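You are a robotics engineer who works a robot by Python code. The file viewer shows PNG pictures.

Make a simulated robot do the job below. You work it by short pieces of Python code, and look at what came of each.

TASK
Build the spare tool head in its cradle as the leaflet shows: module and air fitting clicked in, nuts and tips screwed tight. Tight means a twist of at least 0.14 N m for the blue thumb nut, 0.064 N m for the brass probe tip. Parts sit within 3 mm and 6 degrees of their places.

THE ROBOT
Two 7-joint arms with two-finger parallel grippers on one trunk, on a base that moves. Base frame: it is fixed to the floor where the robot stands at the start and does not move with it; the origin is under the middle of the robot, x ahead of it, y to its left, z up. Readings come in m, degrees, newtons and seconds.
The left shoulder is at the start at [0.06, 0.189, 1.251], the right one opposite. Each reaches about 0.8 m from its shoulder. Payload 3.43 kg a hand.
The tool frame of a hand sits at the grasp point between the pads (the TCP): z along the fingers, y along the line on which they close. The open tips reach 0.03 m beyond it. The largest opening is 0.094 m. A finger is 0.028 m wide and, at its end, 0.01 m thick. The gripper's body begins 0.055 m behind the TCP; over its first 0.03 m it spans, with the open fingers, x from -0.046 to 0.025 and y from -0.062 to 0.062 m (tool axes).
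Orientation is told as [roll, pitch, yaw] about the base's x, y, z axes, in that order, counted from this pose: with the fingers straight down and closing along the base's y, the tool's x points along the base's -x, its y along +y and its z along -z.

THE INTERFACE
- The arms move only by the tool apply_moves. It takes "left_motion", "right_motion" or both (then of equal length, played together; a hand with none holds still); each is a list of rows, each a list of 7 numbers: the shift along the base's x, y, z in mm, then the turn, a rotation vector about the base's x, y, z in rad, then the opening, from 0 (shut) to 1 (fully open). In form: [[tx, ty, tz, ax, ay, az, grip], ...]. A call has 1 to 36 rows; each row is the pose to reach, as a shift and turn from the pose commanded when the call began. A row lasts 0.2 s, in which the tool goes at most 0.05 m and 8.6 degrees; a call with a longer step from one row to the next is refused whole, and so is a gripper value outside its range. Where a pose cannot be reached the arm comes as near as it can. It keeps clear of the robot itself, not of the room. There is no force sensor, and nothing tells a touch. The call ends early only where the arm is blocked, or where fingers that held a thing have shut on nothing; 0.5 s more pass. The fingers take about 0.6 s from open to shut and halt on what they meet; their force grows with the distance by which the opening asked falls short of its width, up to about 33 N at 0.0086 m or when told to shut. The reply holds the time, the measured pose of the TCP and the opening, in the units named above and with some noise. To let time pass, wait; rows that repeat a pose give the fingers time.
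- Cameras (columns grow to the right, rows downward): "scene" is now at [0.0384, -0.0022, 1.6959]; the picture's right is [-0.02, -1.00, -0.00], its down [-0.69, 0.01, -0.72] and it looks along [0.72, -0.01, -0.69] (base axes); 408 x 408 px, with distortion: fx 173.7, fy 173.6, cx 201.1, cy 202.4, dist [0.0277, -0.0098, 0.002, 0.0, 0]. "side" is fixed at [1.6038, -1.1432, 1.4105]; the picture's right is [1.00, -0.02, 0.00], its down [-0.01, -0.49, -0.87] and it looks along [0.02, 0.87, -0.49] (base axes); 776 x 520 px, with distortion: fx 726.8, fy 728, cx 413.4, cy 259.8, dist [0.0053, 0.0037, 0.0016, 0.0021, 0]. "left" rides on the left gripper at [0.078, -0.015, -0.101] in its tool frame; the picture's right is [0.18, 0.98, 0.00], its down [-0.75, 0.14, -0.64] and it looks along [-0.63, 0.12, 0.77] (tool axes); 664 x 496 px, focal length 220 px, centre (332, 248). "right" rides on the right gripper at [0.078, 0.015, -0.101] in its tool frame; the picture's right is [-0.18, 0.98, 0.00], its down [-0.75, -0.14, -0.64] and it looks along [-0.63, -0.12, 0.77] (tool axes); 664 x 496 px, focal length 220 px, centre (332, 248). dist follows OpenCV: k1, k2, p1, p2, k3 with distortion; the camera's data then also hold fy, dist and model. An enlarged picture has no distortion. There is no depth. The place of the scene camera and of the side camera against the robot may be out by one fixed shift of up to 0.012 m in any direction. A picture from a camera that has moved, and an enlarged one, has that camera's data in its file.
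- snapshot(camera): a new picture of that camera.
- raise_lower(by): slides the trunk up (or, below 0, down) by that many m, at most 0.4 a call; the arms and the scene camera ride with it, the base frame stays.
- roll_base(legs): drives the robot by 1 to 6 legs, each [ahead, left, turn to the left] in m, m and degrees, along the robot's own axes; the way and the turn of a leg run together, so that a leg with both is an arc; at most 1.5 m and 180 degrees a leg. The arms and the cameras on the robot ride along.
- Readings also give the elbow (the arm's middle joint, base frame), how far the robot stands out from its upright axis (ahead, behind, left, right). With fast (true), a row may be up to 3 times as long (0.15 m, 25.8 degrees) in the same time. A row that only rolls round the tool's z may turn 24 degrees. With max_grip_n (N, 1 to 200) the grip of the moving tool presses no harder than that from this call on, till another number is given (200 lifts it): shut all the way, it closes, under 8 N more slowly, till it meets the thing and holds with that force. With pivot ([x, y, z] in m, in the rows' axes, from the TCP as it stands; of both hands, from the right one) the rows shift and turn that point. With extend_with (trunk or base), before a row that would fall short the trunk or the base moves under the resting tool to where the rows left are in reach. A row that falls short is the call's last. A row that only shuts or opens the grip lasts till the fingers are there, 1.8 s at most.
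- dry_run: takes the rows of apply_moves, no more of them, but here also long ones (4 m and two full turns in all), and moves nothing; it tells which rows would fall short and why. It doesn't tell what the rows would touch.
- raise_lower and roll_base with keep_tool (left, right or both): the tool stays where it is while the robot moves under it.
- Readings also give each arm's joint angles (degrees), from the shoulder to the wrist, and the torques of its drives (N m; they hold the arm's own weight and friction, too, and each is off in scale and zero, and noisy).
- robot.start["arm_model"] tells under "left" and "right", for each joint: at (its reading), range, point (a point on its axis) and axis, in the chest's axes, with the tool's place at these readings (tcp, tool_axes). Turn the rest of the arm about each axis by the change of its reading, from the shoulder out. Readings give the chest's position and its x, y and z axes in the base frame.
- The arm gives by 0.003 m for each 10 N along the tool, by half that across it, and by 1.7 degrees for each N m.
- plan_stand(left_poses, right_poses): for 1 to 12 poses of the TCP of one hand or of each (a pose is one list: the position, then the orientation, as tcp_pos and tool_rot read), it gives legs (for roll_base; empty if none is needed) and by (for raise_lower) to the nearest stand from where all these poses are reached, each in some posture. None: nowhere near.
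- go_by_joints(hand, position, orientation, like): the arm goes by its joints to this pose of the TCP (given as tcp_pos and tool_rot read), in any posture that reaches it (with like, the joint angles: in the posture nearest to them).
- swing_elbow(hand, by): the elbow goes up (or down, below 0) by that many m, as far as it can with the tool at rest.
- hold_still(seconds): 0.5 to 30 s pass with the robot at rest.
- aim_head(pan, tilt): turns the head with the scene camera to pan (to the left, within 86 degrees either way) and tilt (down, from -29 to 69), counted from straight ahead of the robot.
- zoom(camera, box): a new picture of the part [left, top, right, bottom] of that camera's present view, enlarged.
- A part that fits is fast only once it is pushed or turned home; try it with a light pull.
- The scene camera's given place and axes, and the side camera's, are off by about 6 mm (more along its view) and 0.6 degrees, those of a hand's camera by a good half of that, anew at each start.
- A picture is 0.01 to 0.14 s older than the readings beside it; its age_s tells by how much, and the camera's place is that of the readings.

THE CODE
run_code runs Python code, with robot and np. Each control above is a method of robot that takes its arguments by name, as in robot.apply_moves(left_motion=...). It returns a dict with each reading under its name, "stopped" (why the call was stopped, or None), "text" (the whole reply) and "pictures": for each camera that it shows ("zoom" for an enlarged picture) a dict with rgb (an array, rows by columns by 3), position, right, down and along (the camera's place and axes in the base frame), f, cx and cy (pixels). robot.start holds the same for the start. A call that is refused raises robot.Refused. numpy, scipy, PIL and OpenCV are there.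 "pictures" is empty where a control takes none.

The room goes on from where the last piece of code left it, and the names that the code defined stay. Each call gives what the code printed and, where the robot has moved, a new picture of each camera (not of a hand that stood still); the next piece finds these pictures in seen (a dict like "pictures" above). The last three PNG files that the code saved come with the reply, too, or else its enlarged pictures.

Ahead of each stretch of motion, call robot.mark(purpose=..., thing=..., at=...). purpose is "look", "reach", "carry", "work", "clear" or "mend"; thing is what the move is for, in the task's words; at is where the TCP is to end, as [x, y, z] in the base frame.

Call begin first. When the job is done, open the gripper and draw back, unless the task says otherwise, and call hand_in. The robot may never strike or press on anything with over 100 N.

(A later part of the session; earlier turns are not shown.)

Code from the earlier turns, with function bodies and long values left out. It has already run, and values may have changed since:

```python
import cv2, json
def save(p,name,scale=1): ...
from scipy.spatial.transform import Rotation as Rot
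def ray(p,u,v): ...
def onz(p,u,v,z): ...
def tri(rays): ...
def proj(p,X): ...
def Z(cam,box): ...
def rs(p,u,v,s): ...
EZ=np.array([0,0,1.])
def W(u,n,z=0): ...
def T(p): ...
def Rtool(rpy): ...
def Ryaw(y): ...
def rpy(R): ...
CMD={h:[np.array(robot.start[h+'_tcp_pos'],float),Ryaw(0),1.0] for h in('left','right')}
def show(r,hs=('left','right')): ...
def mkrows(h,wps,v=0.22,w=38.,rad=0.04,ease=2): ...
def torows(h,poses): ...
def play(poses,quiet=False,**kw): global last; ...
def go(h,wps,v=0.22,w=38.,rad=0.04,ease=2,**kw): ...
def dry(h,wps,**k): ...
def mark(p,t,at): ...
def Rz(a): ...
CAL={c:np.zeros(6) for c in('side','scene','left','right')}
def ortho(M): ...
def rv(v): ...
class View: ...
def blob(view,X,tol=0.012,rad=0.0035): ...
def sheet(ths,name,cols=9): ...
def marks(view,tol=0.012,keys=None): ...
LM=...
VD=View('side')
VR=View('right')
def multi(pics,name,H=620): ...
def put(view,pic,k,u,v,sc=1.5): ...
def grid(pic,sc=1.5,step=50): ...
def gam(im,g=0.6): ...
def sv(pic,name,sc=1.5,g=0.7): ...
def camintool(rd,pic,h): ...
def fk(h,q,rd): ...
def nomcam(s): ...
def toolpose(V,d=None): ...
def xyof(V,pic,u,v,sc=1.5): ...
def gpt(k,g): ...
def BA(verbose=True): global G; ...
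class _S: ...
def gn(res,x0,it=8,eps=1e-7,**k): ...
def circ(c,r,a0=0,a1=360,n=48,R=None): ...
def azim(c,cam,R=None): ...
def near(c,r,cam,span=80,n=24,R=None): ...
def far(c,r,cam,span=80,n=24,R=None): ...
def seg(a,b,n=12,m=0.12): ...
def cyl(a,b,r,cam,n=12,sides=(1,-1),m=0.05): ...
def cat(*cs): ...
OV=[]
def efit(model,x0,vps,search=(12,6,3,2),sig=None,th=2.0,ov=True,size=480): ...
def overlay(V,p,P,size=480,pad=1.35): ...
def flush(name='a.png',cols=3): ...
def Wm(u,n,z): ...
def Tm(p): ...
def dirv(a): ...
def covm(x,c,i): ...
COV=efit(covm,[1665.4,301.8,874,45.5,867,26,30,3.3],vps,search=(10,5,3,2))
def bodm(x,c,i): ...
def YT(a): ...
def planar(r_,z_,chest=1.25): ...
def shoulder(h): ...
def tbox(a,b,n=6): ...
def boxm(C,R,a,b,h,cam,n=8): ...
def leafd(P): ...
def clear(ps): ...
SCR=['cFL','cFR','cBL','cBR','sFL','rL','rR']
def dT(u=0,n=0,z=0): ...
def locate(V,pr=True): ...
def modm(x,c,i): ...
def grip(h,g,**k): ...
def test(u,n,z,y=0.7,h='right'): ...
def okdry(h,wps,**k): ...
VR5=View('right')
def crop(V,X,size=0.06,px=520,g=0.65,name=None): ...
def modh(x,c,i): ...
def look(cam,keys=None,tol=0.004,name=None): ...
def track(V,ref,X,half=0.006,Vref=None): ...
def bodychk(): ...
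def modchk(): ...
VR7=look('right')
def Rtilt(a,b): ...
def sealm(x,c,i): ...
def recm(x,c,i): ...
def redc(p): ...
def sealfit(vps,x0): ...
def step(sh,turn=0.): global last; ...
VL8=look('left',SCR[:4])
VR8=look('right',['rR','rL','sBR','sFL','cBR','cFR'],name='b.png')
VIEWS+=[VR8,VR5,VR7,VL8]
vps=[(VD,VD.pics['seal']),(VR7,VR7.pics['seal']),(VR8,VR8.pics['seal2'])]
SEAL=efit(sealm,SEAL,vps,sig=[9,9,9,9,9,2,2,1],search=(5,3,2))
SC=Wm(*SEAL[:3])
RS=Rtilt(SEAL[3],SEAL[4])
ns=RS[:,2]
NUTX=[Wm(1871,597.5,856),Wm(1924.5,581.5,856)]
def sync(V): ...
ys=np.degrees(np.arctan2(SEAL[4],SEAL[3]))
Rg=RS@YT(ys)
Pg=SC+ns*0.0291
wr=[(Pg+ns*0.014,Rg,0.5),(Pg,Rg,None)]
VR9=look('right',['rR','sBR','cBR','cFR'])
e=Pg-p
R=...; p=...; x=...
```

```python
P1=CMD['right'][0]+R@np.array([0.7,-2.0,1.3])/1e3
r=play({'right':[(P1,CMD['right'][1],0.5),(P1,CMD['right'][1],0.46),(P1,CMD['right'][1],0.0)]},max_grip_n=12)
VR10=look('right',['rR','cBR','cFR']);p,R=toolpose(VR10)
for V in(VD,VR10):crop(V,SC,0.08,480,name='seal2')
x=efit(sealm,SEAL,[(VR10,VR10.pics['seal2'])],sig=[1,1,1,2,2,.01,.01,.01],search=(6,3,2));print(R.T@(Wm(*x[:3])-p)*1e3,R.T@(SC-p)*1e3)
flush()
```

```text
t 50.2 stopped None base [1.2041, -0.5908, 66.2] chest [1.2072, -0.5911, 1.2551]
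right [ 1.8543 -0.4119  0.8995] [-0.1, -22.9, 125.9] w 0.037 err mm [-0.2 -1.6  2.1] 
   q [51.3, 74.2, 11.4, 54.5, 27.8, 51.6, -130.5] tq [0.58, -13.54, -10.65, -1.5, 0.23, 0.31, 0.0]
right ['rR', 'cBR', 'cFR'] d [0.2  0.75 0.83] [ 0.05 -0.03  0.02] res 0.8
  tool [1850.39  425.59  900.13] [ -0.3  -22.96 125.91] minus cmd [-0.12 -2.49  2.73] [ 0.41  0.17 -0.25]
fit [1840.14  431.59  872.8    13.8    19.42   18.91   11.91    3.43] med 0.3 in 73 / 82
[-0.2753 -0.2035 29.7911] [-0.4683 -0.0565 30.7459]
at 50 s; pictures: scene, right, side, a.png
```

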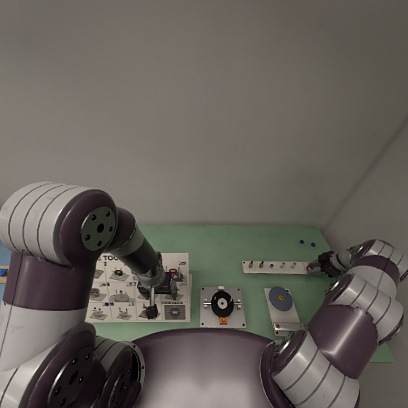

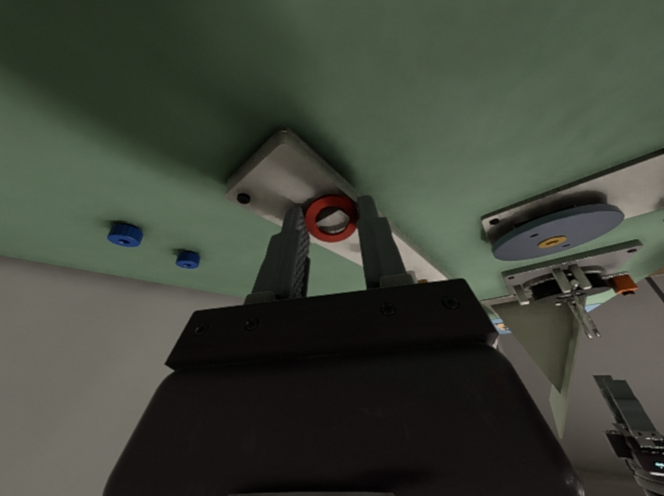

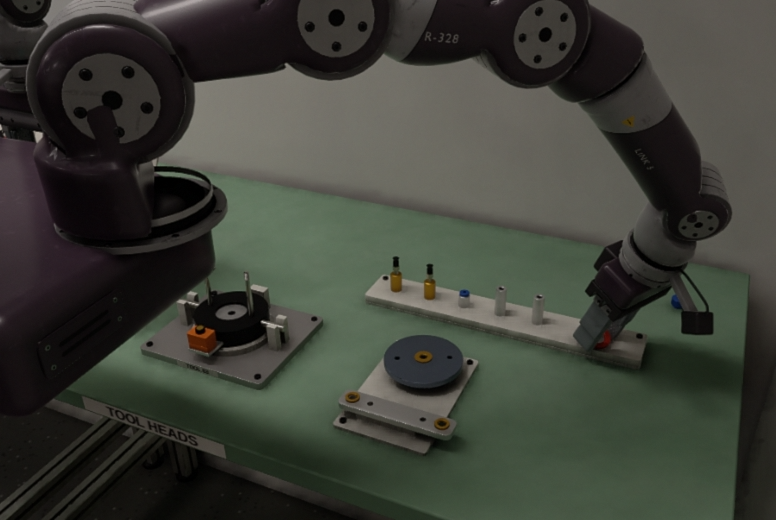

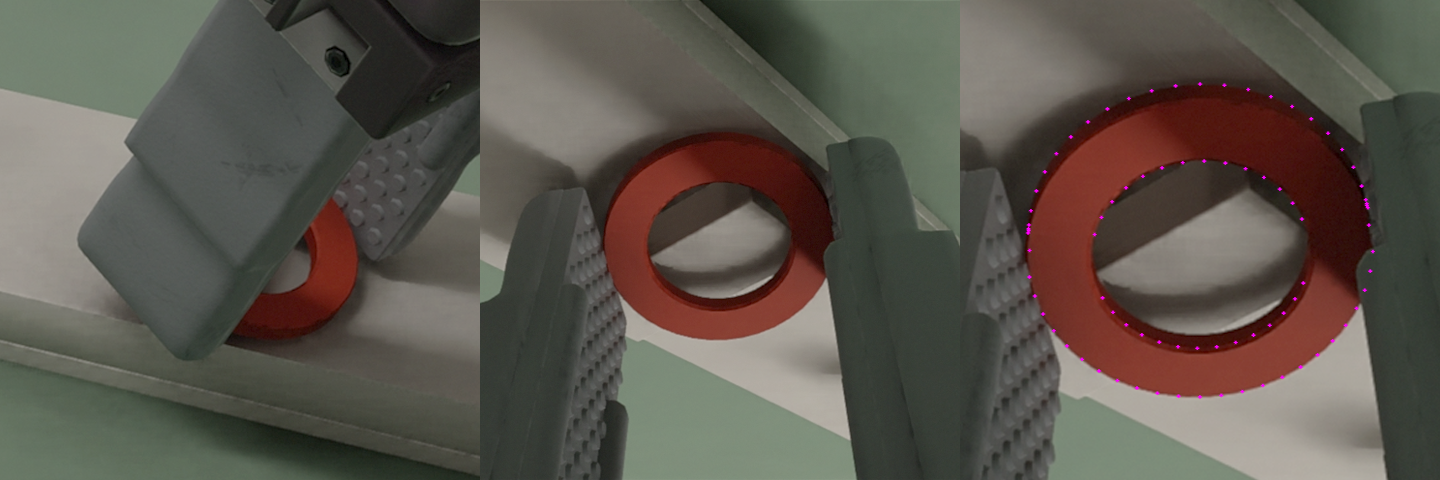

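```python
def sealm2(x,c,i):
    P,Tn=sealm(x,c,i)
    if i==1:
        P0=sealm(SEAL,c,i)[0];uv=VD.px(VD.pics['crop'],P0);m=uv[:,0]>335-(uv[:,1]-200)*0.72+4;return P[m],Tn[m]
    return P,Tn
x=efit(sealm2,SEAL,[(VR10,VR10.pics['seal2']),(VD,VD.pics['seal2'])],sig=[1,1,1,2,2,.01,.01,.01],search=(6,3,2));print(R.T@(Wm(*x[:3])-p)*1e3)
c=crop(VD,p+R@np.array([0.005,-0.019,0.027]),0.04,480);im=OV[-1]
for q in VD.px(c,p+np.array([[a,-19.2,b] for a in np.linspace(-13.7,13.7,8) for b in (30,)]+[[13.7,-19.2,b] for b in range(10,30,4)])/1e3@R.T):cv2.circle(im,(int(q[0]),int(q[1])),2,(255,0,255),-1)
crop(VR10,p+R@np.array([0.0,-0.019,0.029]),0.03,480)
flush('a.png',2)
```

```text
fit [1840.33  431.44  872.97   13.54   19.3    18.91   11.91    3.42] med 0.3 in 95 / 105
[-0.118  -0.1719 29.5405]
at 50 s; pictures: a.png
```

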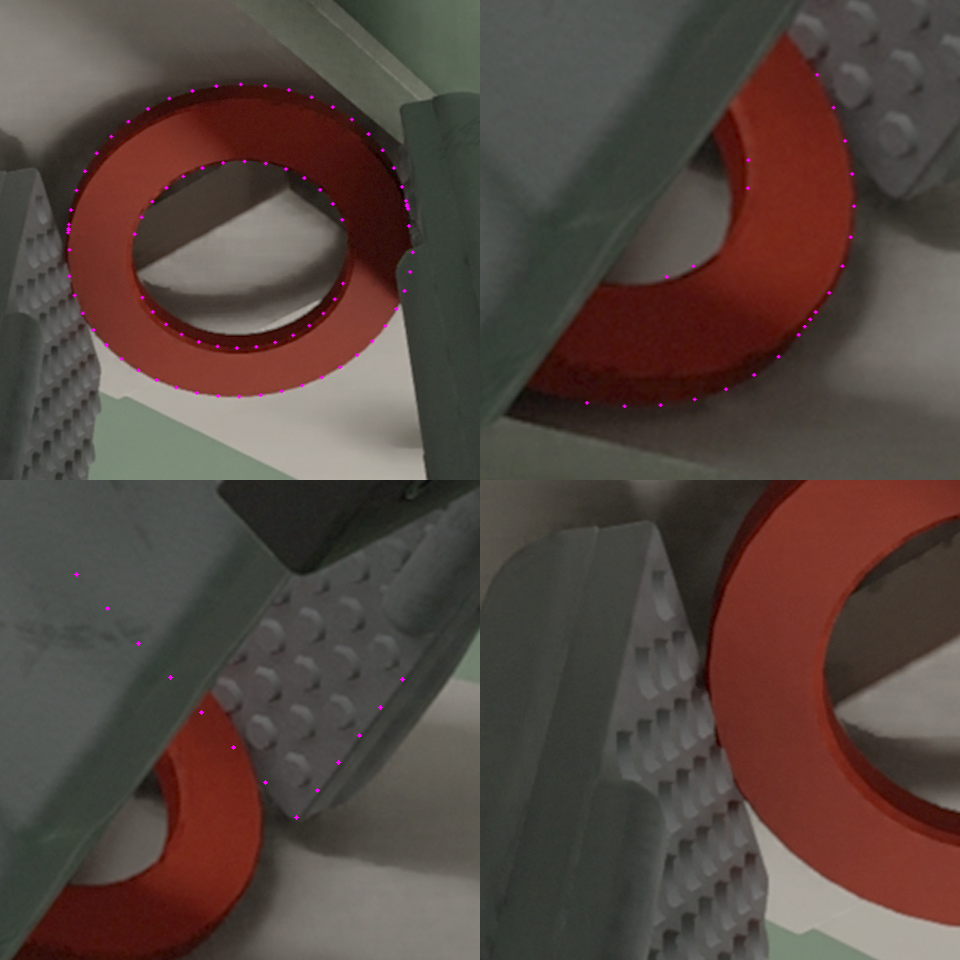

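```python
p0=CMD['right'][0]
mark('carry','seal ring',Wm(1415.8,269.3,921))
wr=[(p0+ns*0.022+dT(-3,-3,0),None,None)];okdry('right',wr)
r=go('right',wr,v=0.05)
def sealin(V,x0=[-0.1,-0.2,29.5,0,0],extra=[]):
    p,R=toolpose(V);Rf=R@np.diag([1,-1,-1.])
    def m(x,c,i):
        C=p+R@x[:3]/1e3;Rr=Rf@rv(np.radians([x[3],x[4],0]));nz=Rr[:,2]*SEAL[7]/2e3
        return cat(far(C+nz,SEAL[5]/1e3,c,70,24,Rr),near(C-nz,SEAL[5]/1e3,c,70,24,Rr),near(C+nz,SEAL[6]/1e3,c,70,14,Rr),far(C-nz,SEAL[6]/1e3,c,60,14,Rr))
    X=p+R@np.array(x0[:3])/1e3
    x=efit(m,x0,[(V_,V_.zoom(X,0.06)) for V_ in [V]+extra],sig=[1,1,1,4,4],search=(8,4,2));print('world',Tm(p+R@x[:3]/1e3));return x
sealin(VR10)
VR11=look('right',['rR','cBR','cFR']);SI=sealin(VR11);crop(VD,toolpose(VR11)[0]-ns*0.03,0.08,480);flush()
```

```text
t 51.4 stopped None base [1.2041, -0.5908, 66.2] chest [1.2073, -0.5911, 1.2551]
right [ 1.8529 -0.4206  0.9195] [-0.2, -23.0, 126.0] w 0.037 err mm [-2.6 -2.1  1.8] 
   q [52.2, 70.4, 12.2, 57.4, 27.5, 52.0, -131.1] tq [0.41, -13.1, -11.66, -2.04, 0.15, 0.42, 0.04]
fit [ 0.03 -0.15 29.1   2.15  0.13] med 0.25 in 47 / 76
world [1840.59  431.28  873.32]
right ['rR', 'cBR', 'cFR'] d [-0.02  0.15  0.11] [ 0.01  0.01 -0.02] res 0.4
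  tool [1854.04  419.58  918.3 ] [ -0.19 -22.92 126.01] minus cmd [-0.91 -1.47  0.6 ] [ 0.29  0.18 -0.1 ]
fit [ 0.01 -0.16 29.13  2.14  0.2 ] med 0.28 in 47 / 76
world [1844.19  425.21  891.46]
at 51 s; pictures: scene, right, side, a.png
```

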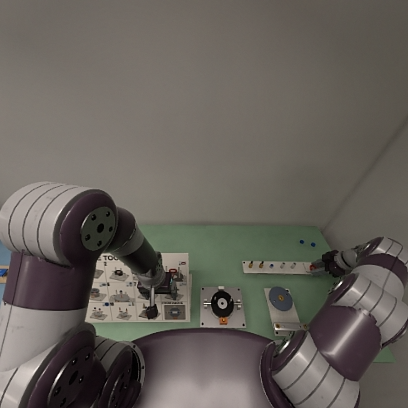

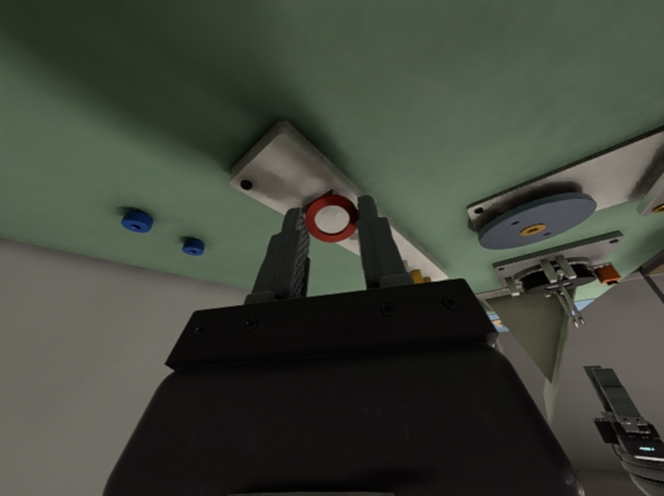

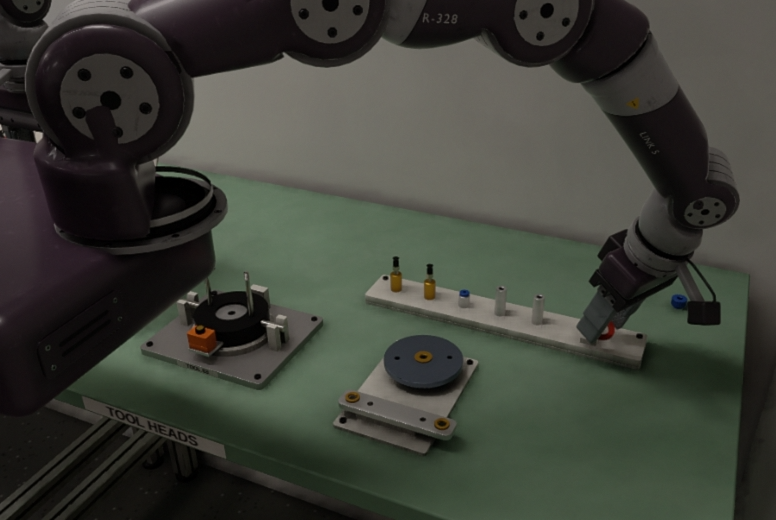

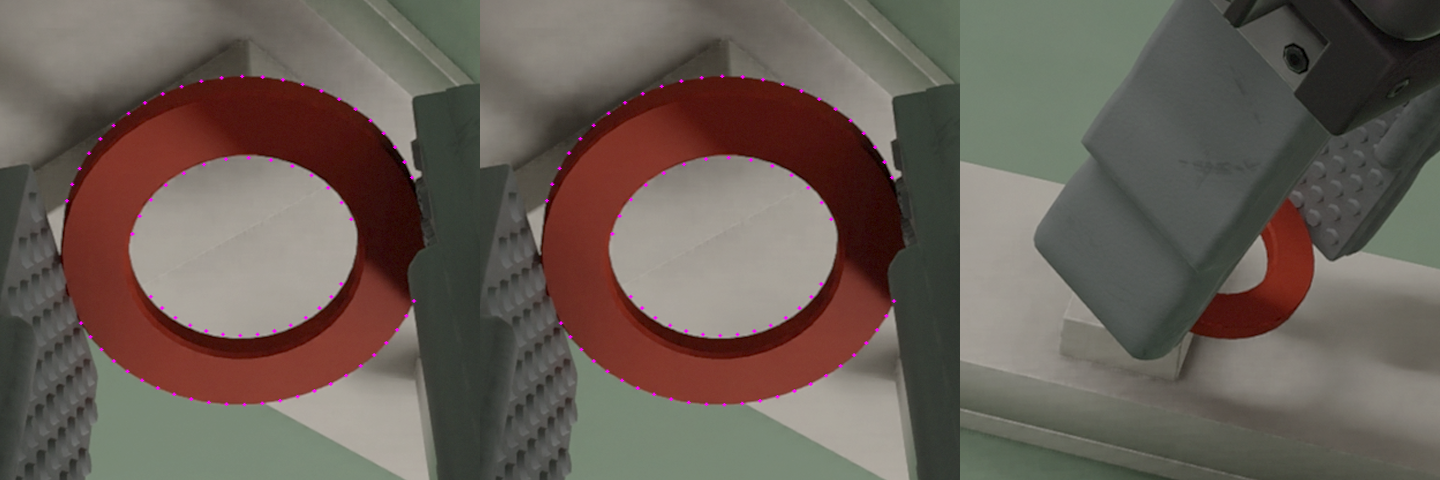

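```python
VL11=look('left',SCR[:4])
def bodfit(x,c,i):
    C=Wm(*x[:3]);d=dirv(x[3]);P=lambda a,b,z:C+d*a/1e3+np.cross(EZ,d)*b/1e3+EZ*z/1e3
    L=[far(C,0.01946,c,60),near(C+EZ*0.00342,0.0198,c,60),circ(C,x[4]/1e3,n=20)]
    for s in(1,-1):L.append(cyl(P(31*s,0,22),P(31*s,0,52),0.00293,c,8))
    L+=[seg(P(-15,-69,x[5]),P(15,-69,x[5]))]
    return cat(*L)
vps=[(V,V.zoom(Wm(1416,262,905),0.13,'b2')) for V in(VD,VL11)]
BF=efit(bodfit,[1415.8,269.2,888.1,0.5,5,-16.7],vps,search=(5,3,2),size=700);flush('b.png')
Ph=Wm(BF[0],BF[1],BF[2]+3.8+31.5+3)
p0=CMD['right'][0]
wr=[(p0+dT(-25,-50,35),rv(Rot.from_matrix(RS).as_rotvec()*0.6)@YT(ys),None),(Wm(1600,310,1005),YT(72),None),(Ph+dT(0,0,88),YT(75),None),(Ph,None,None)]
okdry('right',wr,v=0.15,ease=3,rad=0.02)
mark('carry','seal ring',Ph-dT(0,0,4))
r=go('right',wr,v=0.15,ease=3,rad=0.02)
VL12=look('left',SCR[:4]);VR12=look('right',SCR)
SI=sealin(VR12,SI,[VD,VL12]);flush()
```

```text
left ['cFL', 'cFR', 'cBL', 'cBR'] d [ 0.74 -0.24 -0.04] [-0.02 -0.05  0.  ] res 0.5
  tool [1193.92  247.37 1055.8 ] [-0.08  0.1  64.35] minus cmd [-1.39 -1.69  0.24] [ 0.06 -0.11 -0.  ]
fit [1415.9   269.17  888.03    0.79    4.86  -15.88] med 0.24 in 194 / 224
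t 57.0 stopped None base [1.2041, -0.5908, 66.2] chest [1.2047, -0.589, 1.2585]
right [ 1.3928 -0.3665  0.9274] [0.0, -0.2, 139.2] w 0.037 err mm [-1.   0.1  1.1] 
   q [-25.9, 34.5, 37.5, 117.0, -0.5, -9.2, -46.5] tq [0.74, -8.29, -6.81, 0.76, -0.07, 0.02, -0.02]
left ['cFL', 'cFR', 'cBL'] d [-0.66  0.51 -0.35] [0.04 0.08 0.04] res 0.4
  tool [1192.85  246.87 1055.99] [-0.06  0.04 64.4 ] minus cmd [-2.46 -2.19  0.42] [ 0.12 -0.09  0.05]
right ['cFL', 'cFR', 'cBR', 'rL'] d [-1.05  0.35  0.25] [ 0.05  0.07 -0.06] res 0.9
  tool [1413.95  268.84  926.76] [ -0.03  -0.15 139.28] minus cmd [-1.95 -0.33  0.43] [ 0.06  0.14 -0.22]
fit [ 0.23 -0.09 28.76  2.3   0.14] med 0.51 in 123 / 228
world [1414.12  268.89  898.  ]
at 57 s; pictures: scene, right, side, b.png, a.png
```

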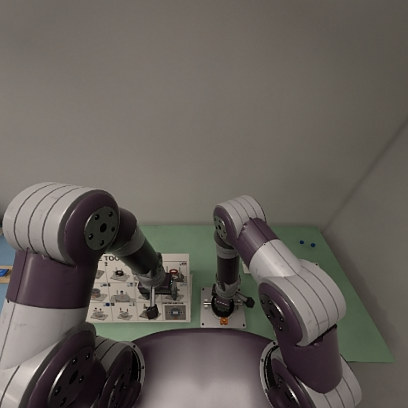

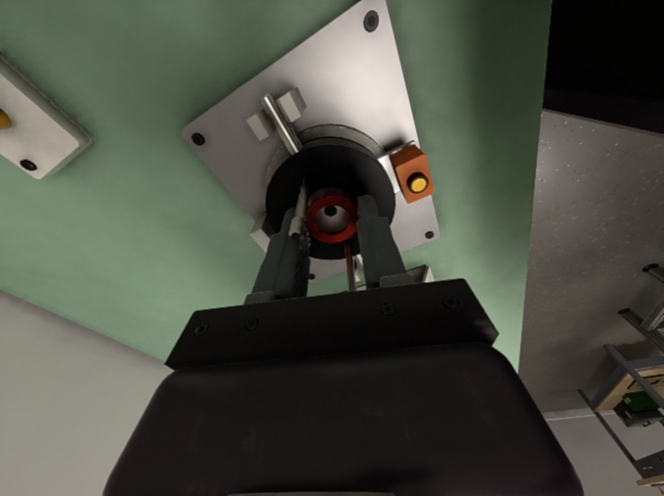

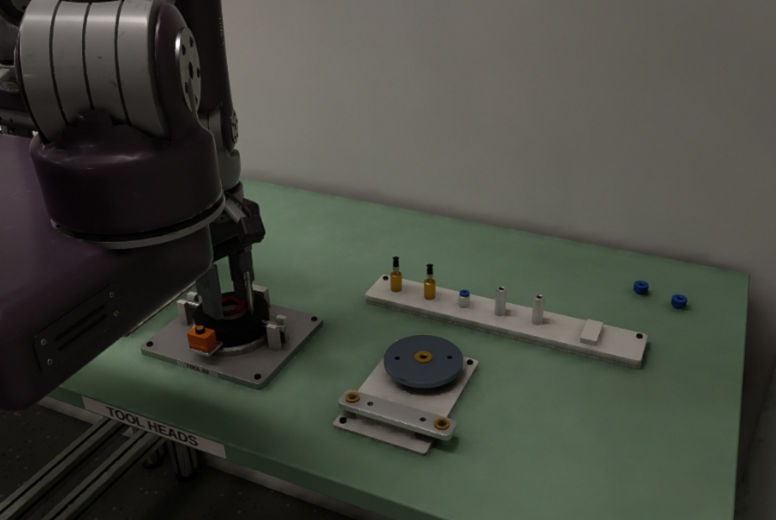

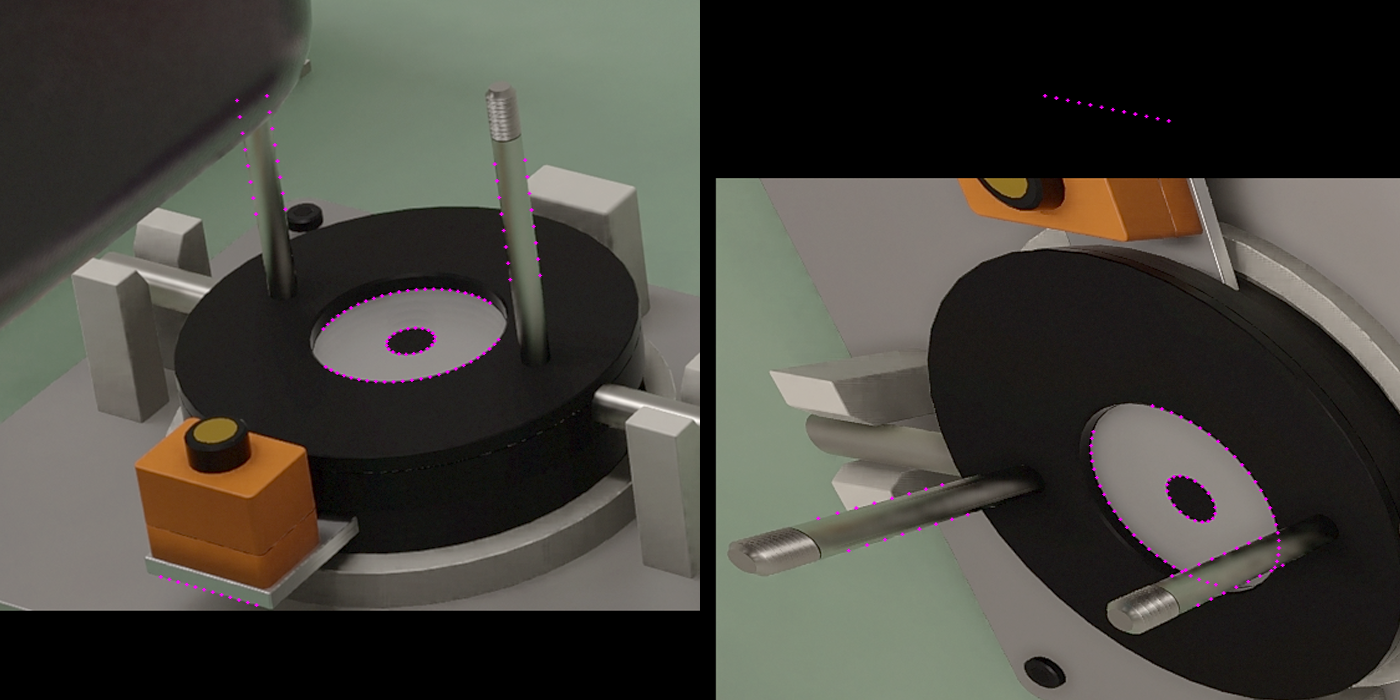

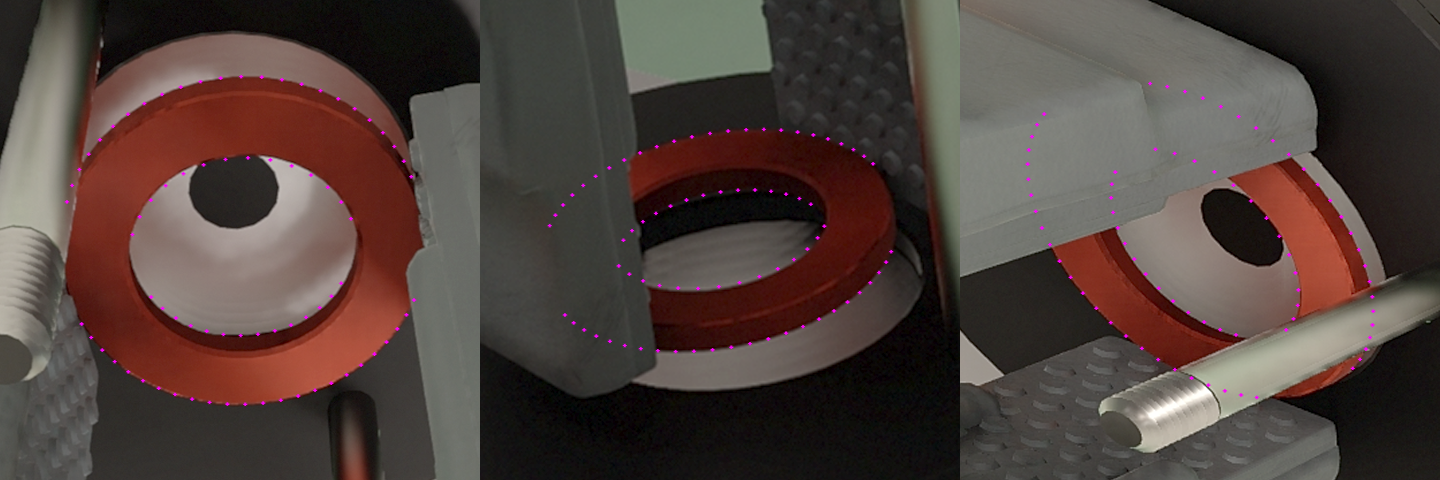

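```python
p0=CMD['right'][0]
r=go('right',[(p0+dT(1.8,0.3,-2),None,None),(p0+dT(1.8,0.3,-4.7),None,None)],v=0.008,rad=0.001,ease=0)
VR13=look('right',SCR[:4]);VL13=look('left',SCR[:4])
SI=sealin(VR13,SI,[VD,VL13]);flush()
```

```text
t 58.1 stopped None base [1.2041, -0.5908, 66.2] chest [1.2048, -0.5889, 1.2585]
right [ 1.3949 -0.3686  0.9235] [0.0, -0.1, 139.2] w 0.037 err mm [-0.7 -1.5  1.9] 
   q [-25.4, 35.2, 37.9, 116.5, -0.3, -9.8, -47.1] tq [0.0, -8.43, -6.68, 0.86, -0.01, 0.08, -0.02]
right ['cFL', 'cFR', 'cBR'] d [0.41 0.8  0.27] [ 0.02  0.04 -0.03] res 1.0
  tool [1416.25  268.51  922.38] [ -0.07  -0.07 139.3 ] minus cmd [-1.45 -0.95  0.75] [ 0.09  0.05 -0.2 ]
left ['cFL', 'cFR', 'cBL'] d [-0.61  0.53 -0.34] [0.04 0.08 0.04] res 0.3
  tool [1192.88  246.91 1056.01] [-0.06  0.03 64.41] minus cmd [-2.42 -2.15  0.44] [ 0.13 -0.09  0.05]
fit [ 0.32 -0.11 28.72  2.56  0.27] med 0.72 in 114 / 228
world [1416.56  268.58  893.65]
at 58 s; pictures: scene, right, side, a.png
```

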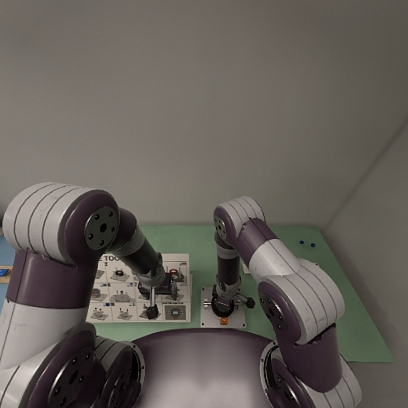

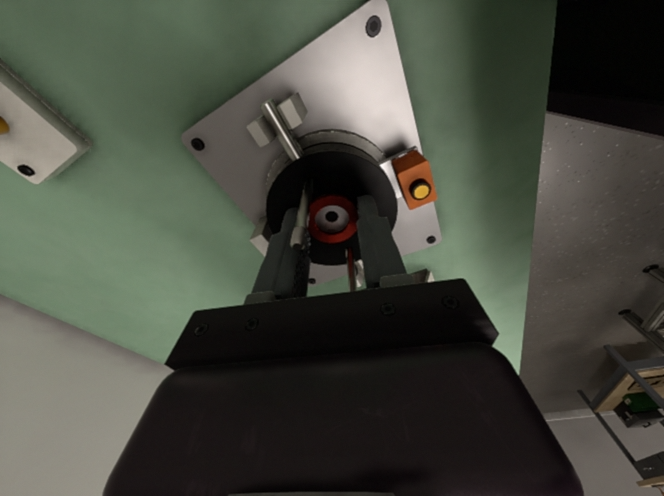

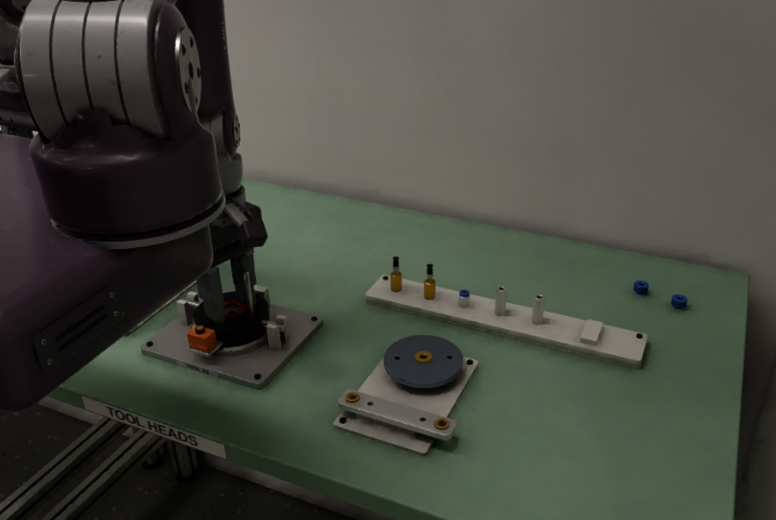

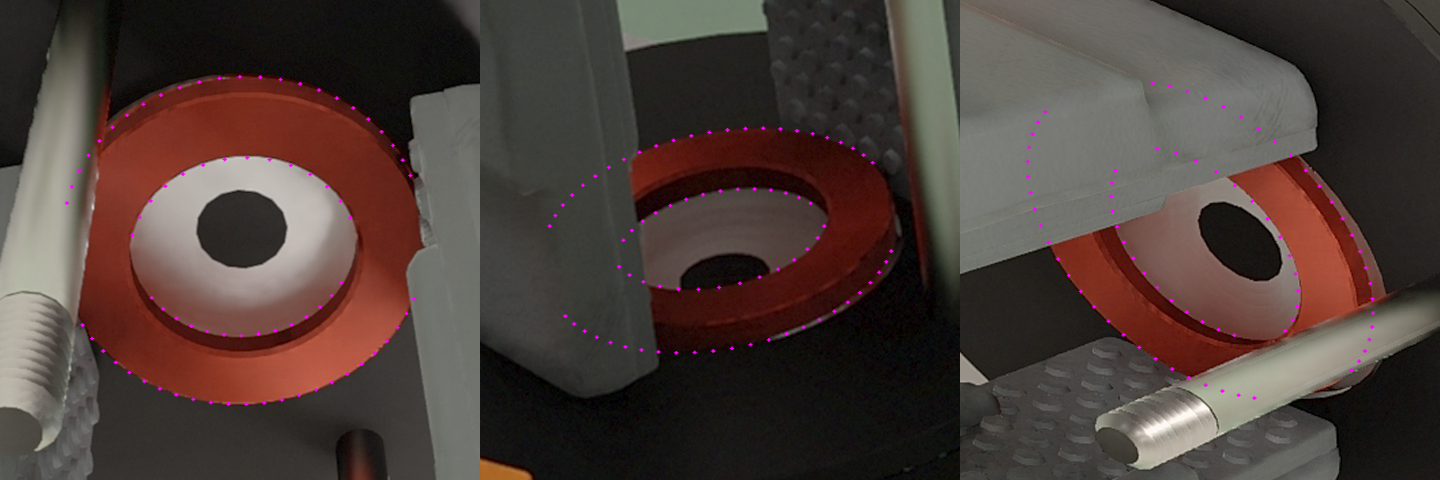

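```python
p0,R0_,_=CMD['right'];P1=p0+dT(-0.3,0.6,-0.6)
r=play({'right':[(P1,R0_,0.0),(P1,R0_,0.0),(P1,R0_,0.0),(P1,R0_,0.47)]})
VR14=look('right',SCR[:4]);VL14=look('left',SCR[:4])
X=Wm(BF[0],BF[1],BF[2]+3)
for V in(VR14,VD,VL14):crop(V,X,0.06,480,name='s3')
def sealtop(x,c,i):
    C=Wm(*x[:3]);R=Rtilt(x[3],x[4]);return cat(far(C,0.0187,c,85,24,R),near(C,0.0122,c,70,20,R))
x=efit(sealtop,[BF[0],BF[1],BF[2]+4,0,0],[(V,V.pics['s3']) for V in(VR14,VD,VL14)],sig=[1,1,2,5,5],search=(8,4,2));flush()
```

```text
t 59.2 stopped None base [1.2041, -0.5908, 66.2] chest [1.2047, -0.5891, 1.2585]
right [ 1.3954 -0.3683  0.9231] [0.0, 0.0, 139.8] w 0.0441 err mm [-0.2 -1.9  2.1] 
   q [-25.3, 35.3, 37.9, 116.4, -0.2, -9.7, -47.8] tq [0.09, -8.44, -6.68, 0.76, -0.04, -0.09, -0.03]
right ['cFL', 'cFR', 'cBL', 'cBR'] d [-0.95  0.3  -0.45] [ 0.    0.06 -0.01] res 0.8
  tool [1416.65  269.09  921.98] [  0.05  -0.03 139.75] minus cmd [-0.75 -0.98  0.95] [-0.04  0.04  0.25]
left ['cFL', 'cFR', 'cBL'] d [-0.59  0.52 -0.36] [0.04 0.08 0.04] res 0.3
  tool [1192.87  246.76 1055.98] [-0.06  0.03 64.4 ] minus cmd [-2.44 -2.3   0.42] [ 0.13 -0.09  0.05]
fit [1416.55  269.16  893.24    2.36   -4.6 ] med 0.36 in 98 / 132
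at 59 s; pictures: scene, right, side, a.png
```

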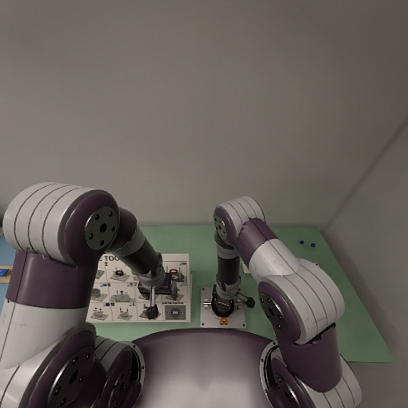

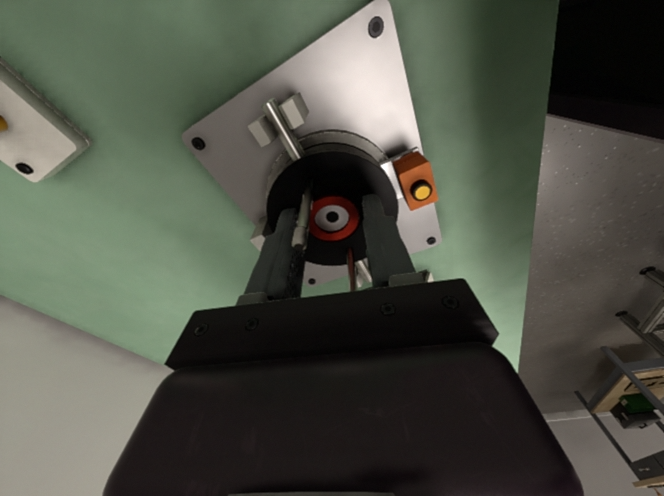

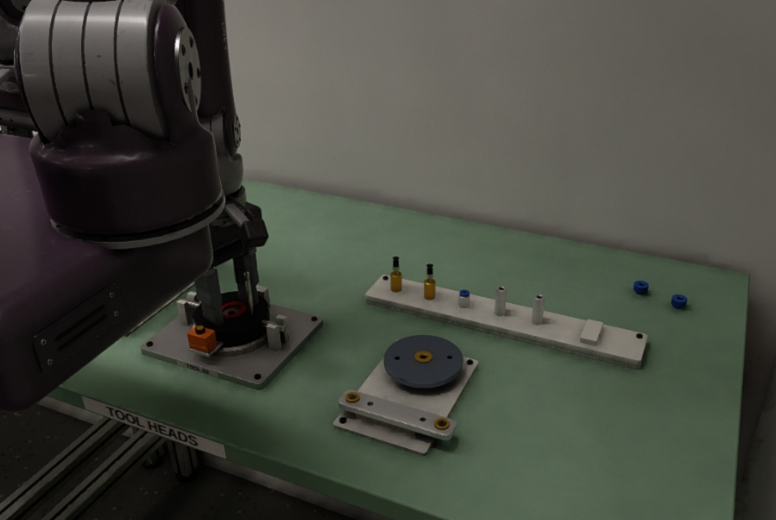

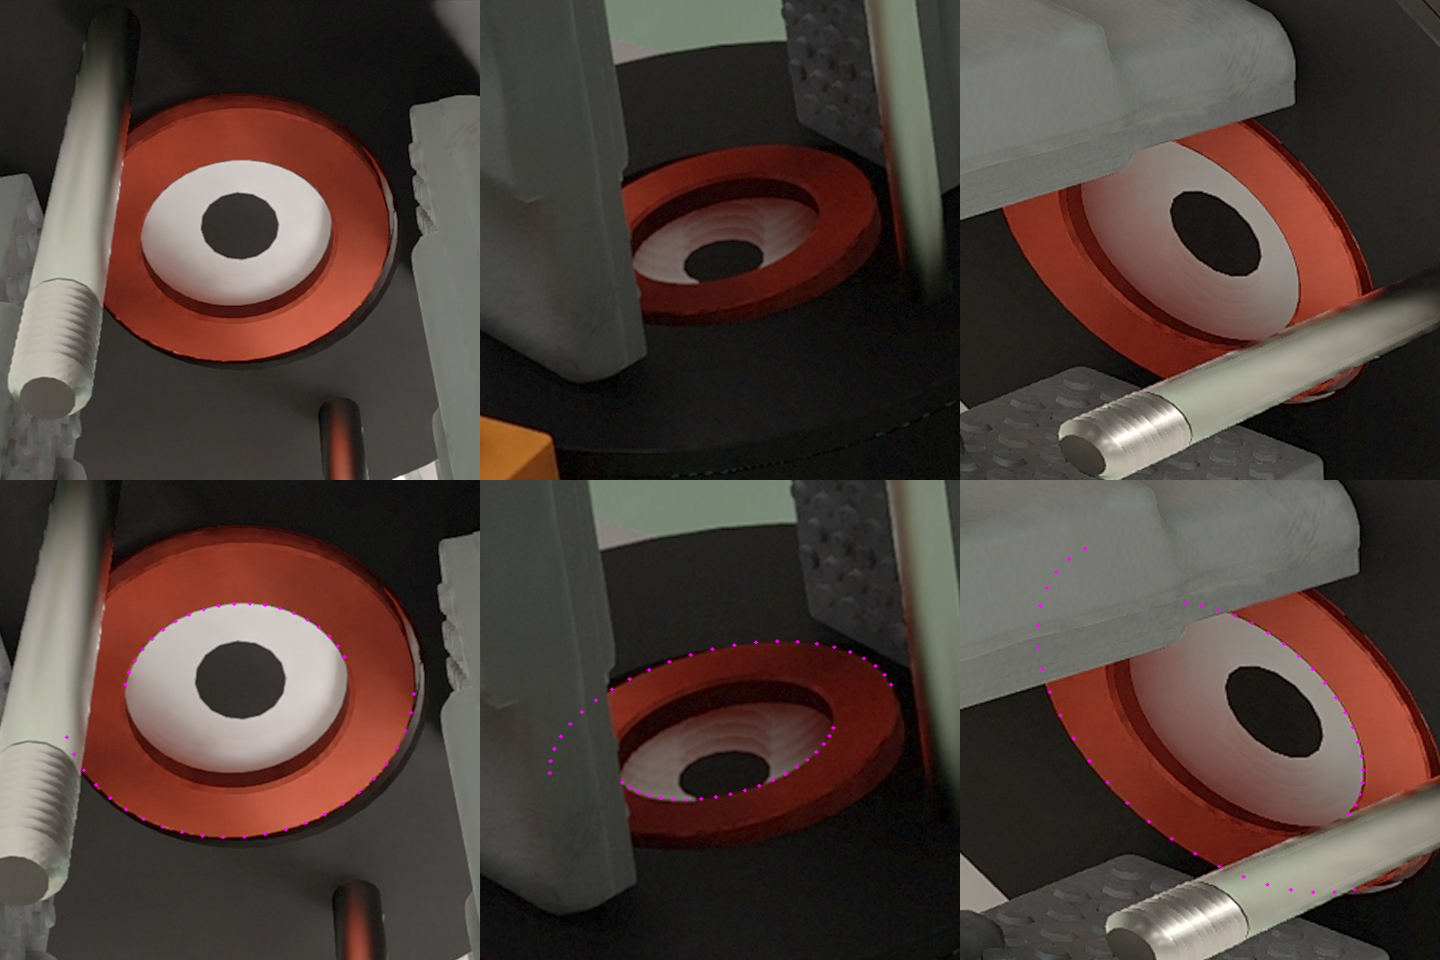

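```python
p0,R0_,_=CMD['right']
mark('mend','seal ring',p0+dT(3.5,0,-1.5))
r=play({'right':[(p0+dT(0.5,0,4),R0_,0.47),(p0+dT(2,0,7),R0_,0.47),(p0+dT(4,0,7.5),R0_,0.3),(p0+dT(4.5,0,7),R0_,0.16),(p0+dT(4.5,0,5.5),R0_,0.16),(p0+dT(4.5,0,3.5),R0_,0.16),(p0+dT(4,-0.2,1.5),R0_,0.16),(p0+dT(3.6,-0.3,-0.2),R0_,0.16),(p0+dT(3.5,-0.3,-1.5),R0_,0.16)]})
VR14=look('right',SCR[:4]);VL14=look('left',SCR[:4])
for V in(VR14,VD,VL14):crop(V,X,0.06,480,name='s3')
x=efit(sealtop,[BF[0],BF[1],BF[2]+4,0,0],[(V,V.pics['s3']) for V in(VR14,VD,VL14)],sig=[1,1,2,5,5],search=(6,3,2),ov=False);flush()
```

```text
t 62.7 stopped None base [1.2041, -0.5908, 66.2] chest [1.2047, -0.5892, 1.2586]
right [ 1.3983 -0.369   0.9227] [0.0, 0.0, 139.8] w 0.0137 err mm [-0.3 -0.8  3.2] 
   q [-24.6, 35.2, 38.2, 116.5, 0.1, -9.9, -48.8] tq [-0.16, -7.48, -6.68, 0.46, -0.14, -0.02, 0.01]
right ['cFL', 'cFR', 'cBR'] d [-0.41 -0.24  0.01] [-0.04  0.07 -0.05] res 0.9
  tool [1420.53  268.47  921.96] [  0.07   0.09 139.79] minus cmd [-0.36 -1.3   2.43] [-0.1  -0.07  0.29]
left ['cFL', 'cFR', 'cBL'] d [-0.65  0.58 -0.37] [0.05 0.09 0.05] res 0.3
  tool [1192.92  246.81 1056.1 ] [-0.05  0.01 64.4 ] minus cmd [-2.38 -2.26  0.54] [ 0.15 -0.08  0.05]
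fit [1416.05  269.03  891.45    2.37   -0.37] med 0.64 in 40 / 132
at 63 s; pictures: scene, right, side, a.png
```

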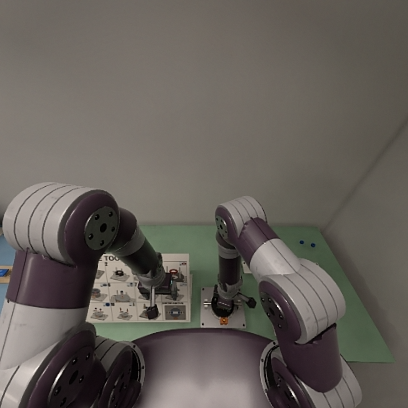

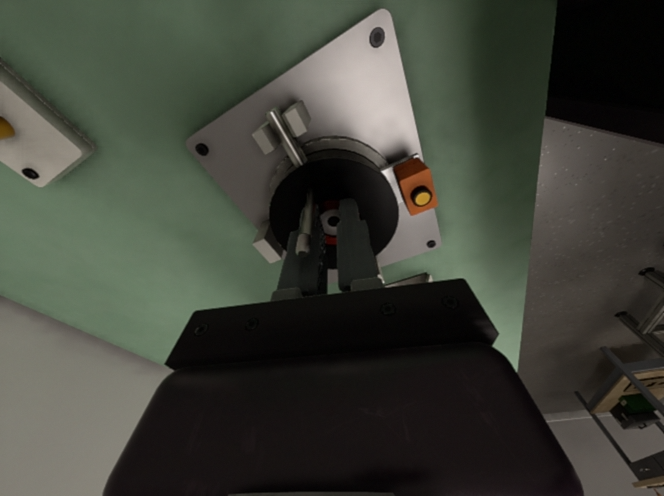

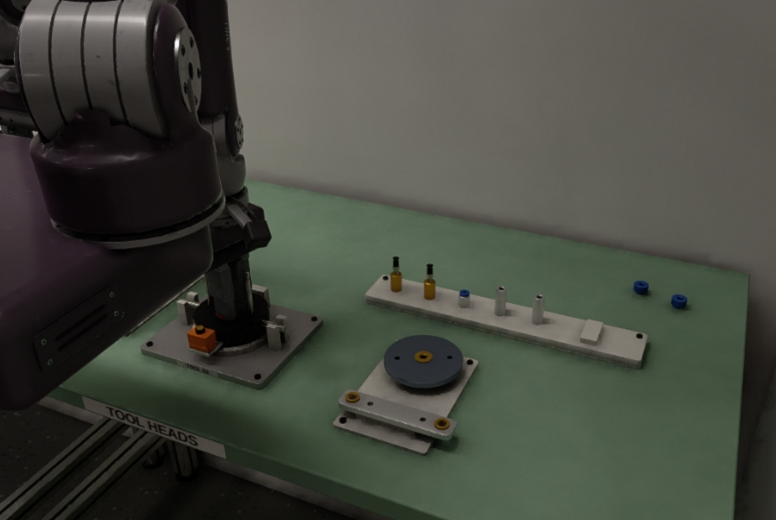

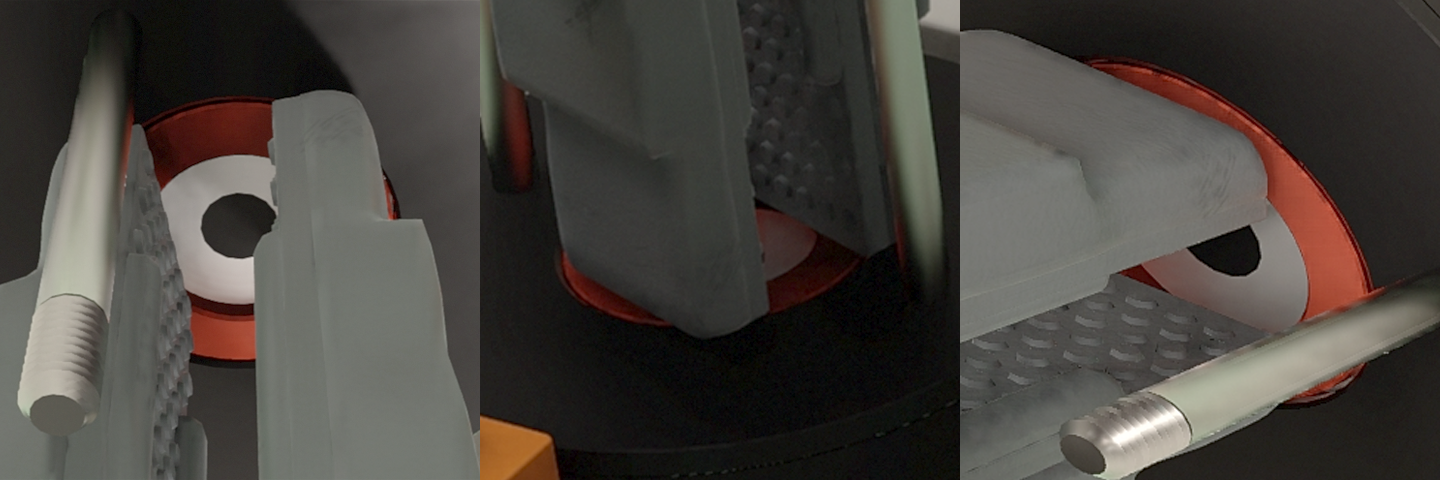

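```python
COV=efit(covm,COV,[(VD,VD.zoom(Wm(*COV[:3]),0.13,'cov')),(VR,VR.pics['cov'])],search=(8,4,2));flush('b.png')
CV=Wm(*COV[:3]);yc=45.
Rg=YT(yc);OFF=dT(-0.8,-1.0,0.7)
Pg=CV-Rg[:,0]*0.032+EZ*(0.030-0.006)-OFF
p0=CMD['right'][0]
wr=[(p0+dT(-2,0,85),None,0.16),(Wm(1500,300,1010),YT(65),0.6),(Pg+dT(0,0,50),Rg,1.0),(Pg,None,None)]
okdry('right',wr,v=0.15,ease=3,rad=0.015)
mark('reach','cover',CV-Rg[:,0]*0.021+EZ*0.024)
r=go('right',wr,v=0.15,ease=3,rad=0.015,max_grip_n=200)
VR15=look('right',SCR,name='c.png');VL15=look('left',SCR[:4])
for V in(VD,VL15):V.zoom(X,0.06,'s3')
x=efit(sealtop,[BF[0],BF[1],BF[2]+4,0,0],[(V,V.pics['s3']) for V in(VD,VL15)],sig=[1,1,2,5,5],search=(6,3,2))
p,R=toolpose(VR15);print('cover in tool',R.T@(CV-p)*1e3)
x=efit(covm,COV,[(VR15,VR15.zoom(CV,0.13,'cov'))],sig=[2,2,.01,.01,.01,1,.01,.01],search=(6,3,2));print(R.T@(Wm(*x[:3])-p)*1e3);flush()
```

```text
fit [1665.16  301.95  873.2    46.91  866.56   25.63   30.98    3.34] med 0.2 in 137 / 144
t 66.4 stopped None base [1.2041, -0.5908, 66.2] chest [1.2068, -0.5907, 1.2579]
right [ 1.6226 -0.415   0.8988] [0.0, -0.3, 109.8] w 0.0938 err mm [-0.8 -1.4  2.3] 
   q [25.0, 45.0, 30.8, 107.7, -3.5, -3.7, -64.8] tq [1.23, -10.05, -7.41, 0.54, 0.0, 0.02, 0.0]
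right ['cFR', 'rL', 'sBR'] d [-0.56  1.46 -0.9 ] [-0.14 -0.09  0.03] res 6.4
  tool [1643.1   323.77  897.36] [  0.06  -0.06 109.79] minus cmd [-0.23 -1.81  0.86] [-0.    0.08  0.29]
left ['cFL', 'cFR', 'cBL', 'cBR'] d [-0.33  0.71  0.1 ] [0.09 0.01 0.01] res 0.6
  tool [1194.09  247.06 1056.19] [ 0.02  0.08 64.41] minus cmd [-1.21 -2.    0.63] [ 0.07 -0.01  0.06]
fit [1416.06  268.91  891.65    0.52   -0.1 ] med 0.3 in 74 / 88
cover in tool [31.0499 -0.0421 24.1309]
fit [1665.25  301.94  873.2    46.91  866.56   25.74   30.98    3.34] med 0.62 in 48 / 72
[31.1246 -0.0966 24.1332]
at 66 s; pictures: scene, right, side, b.png, c.png, a.png
```

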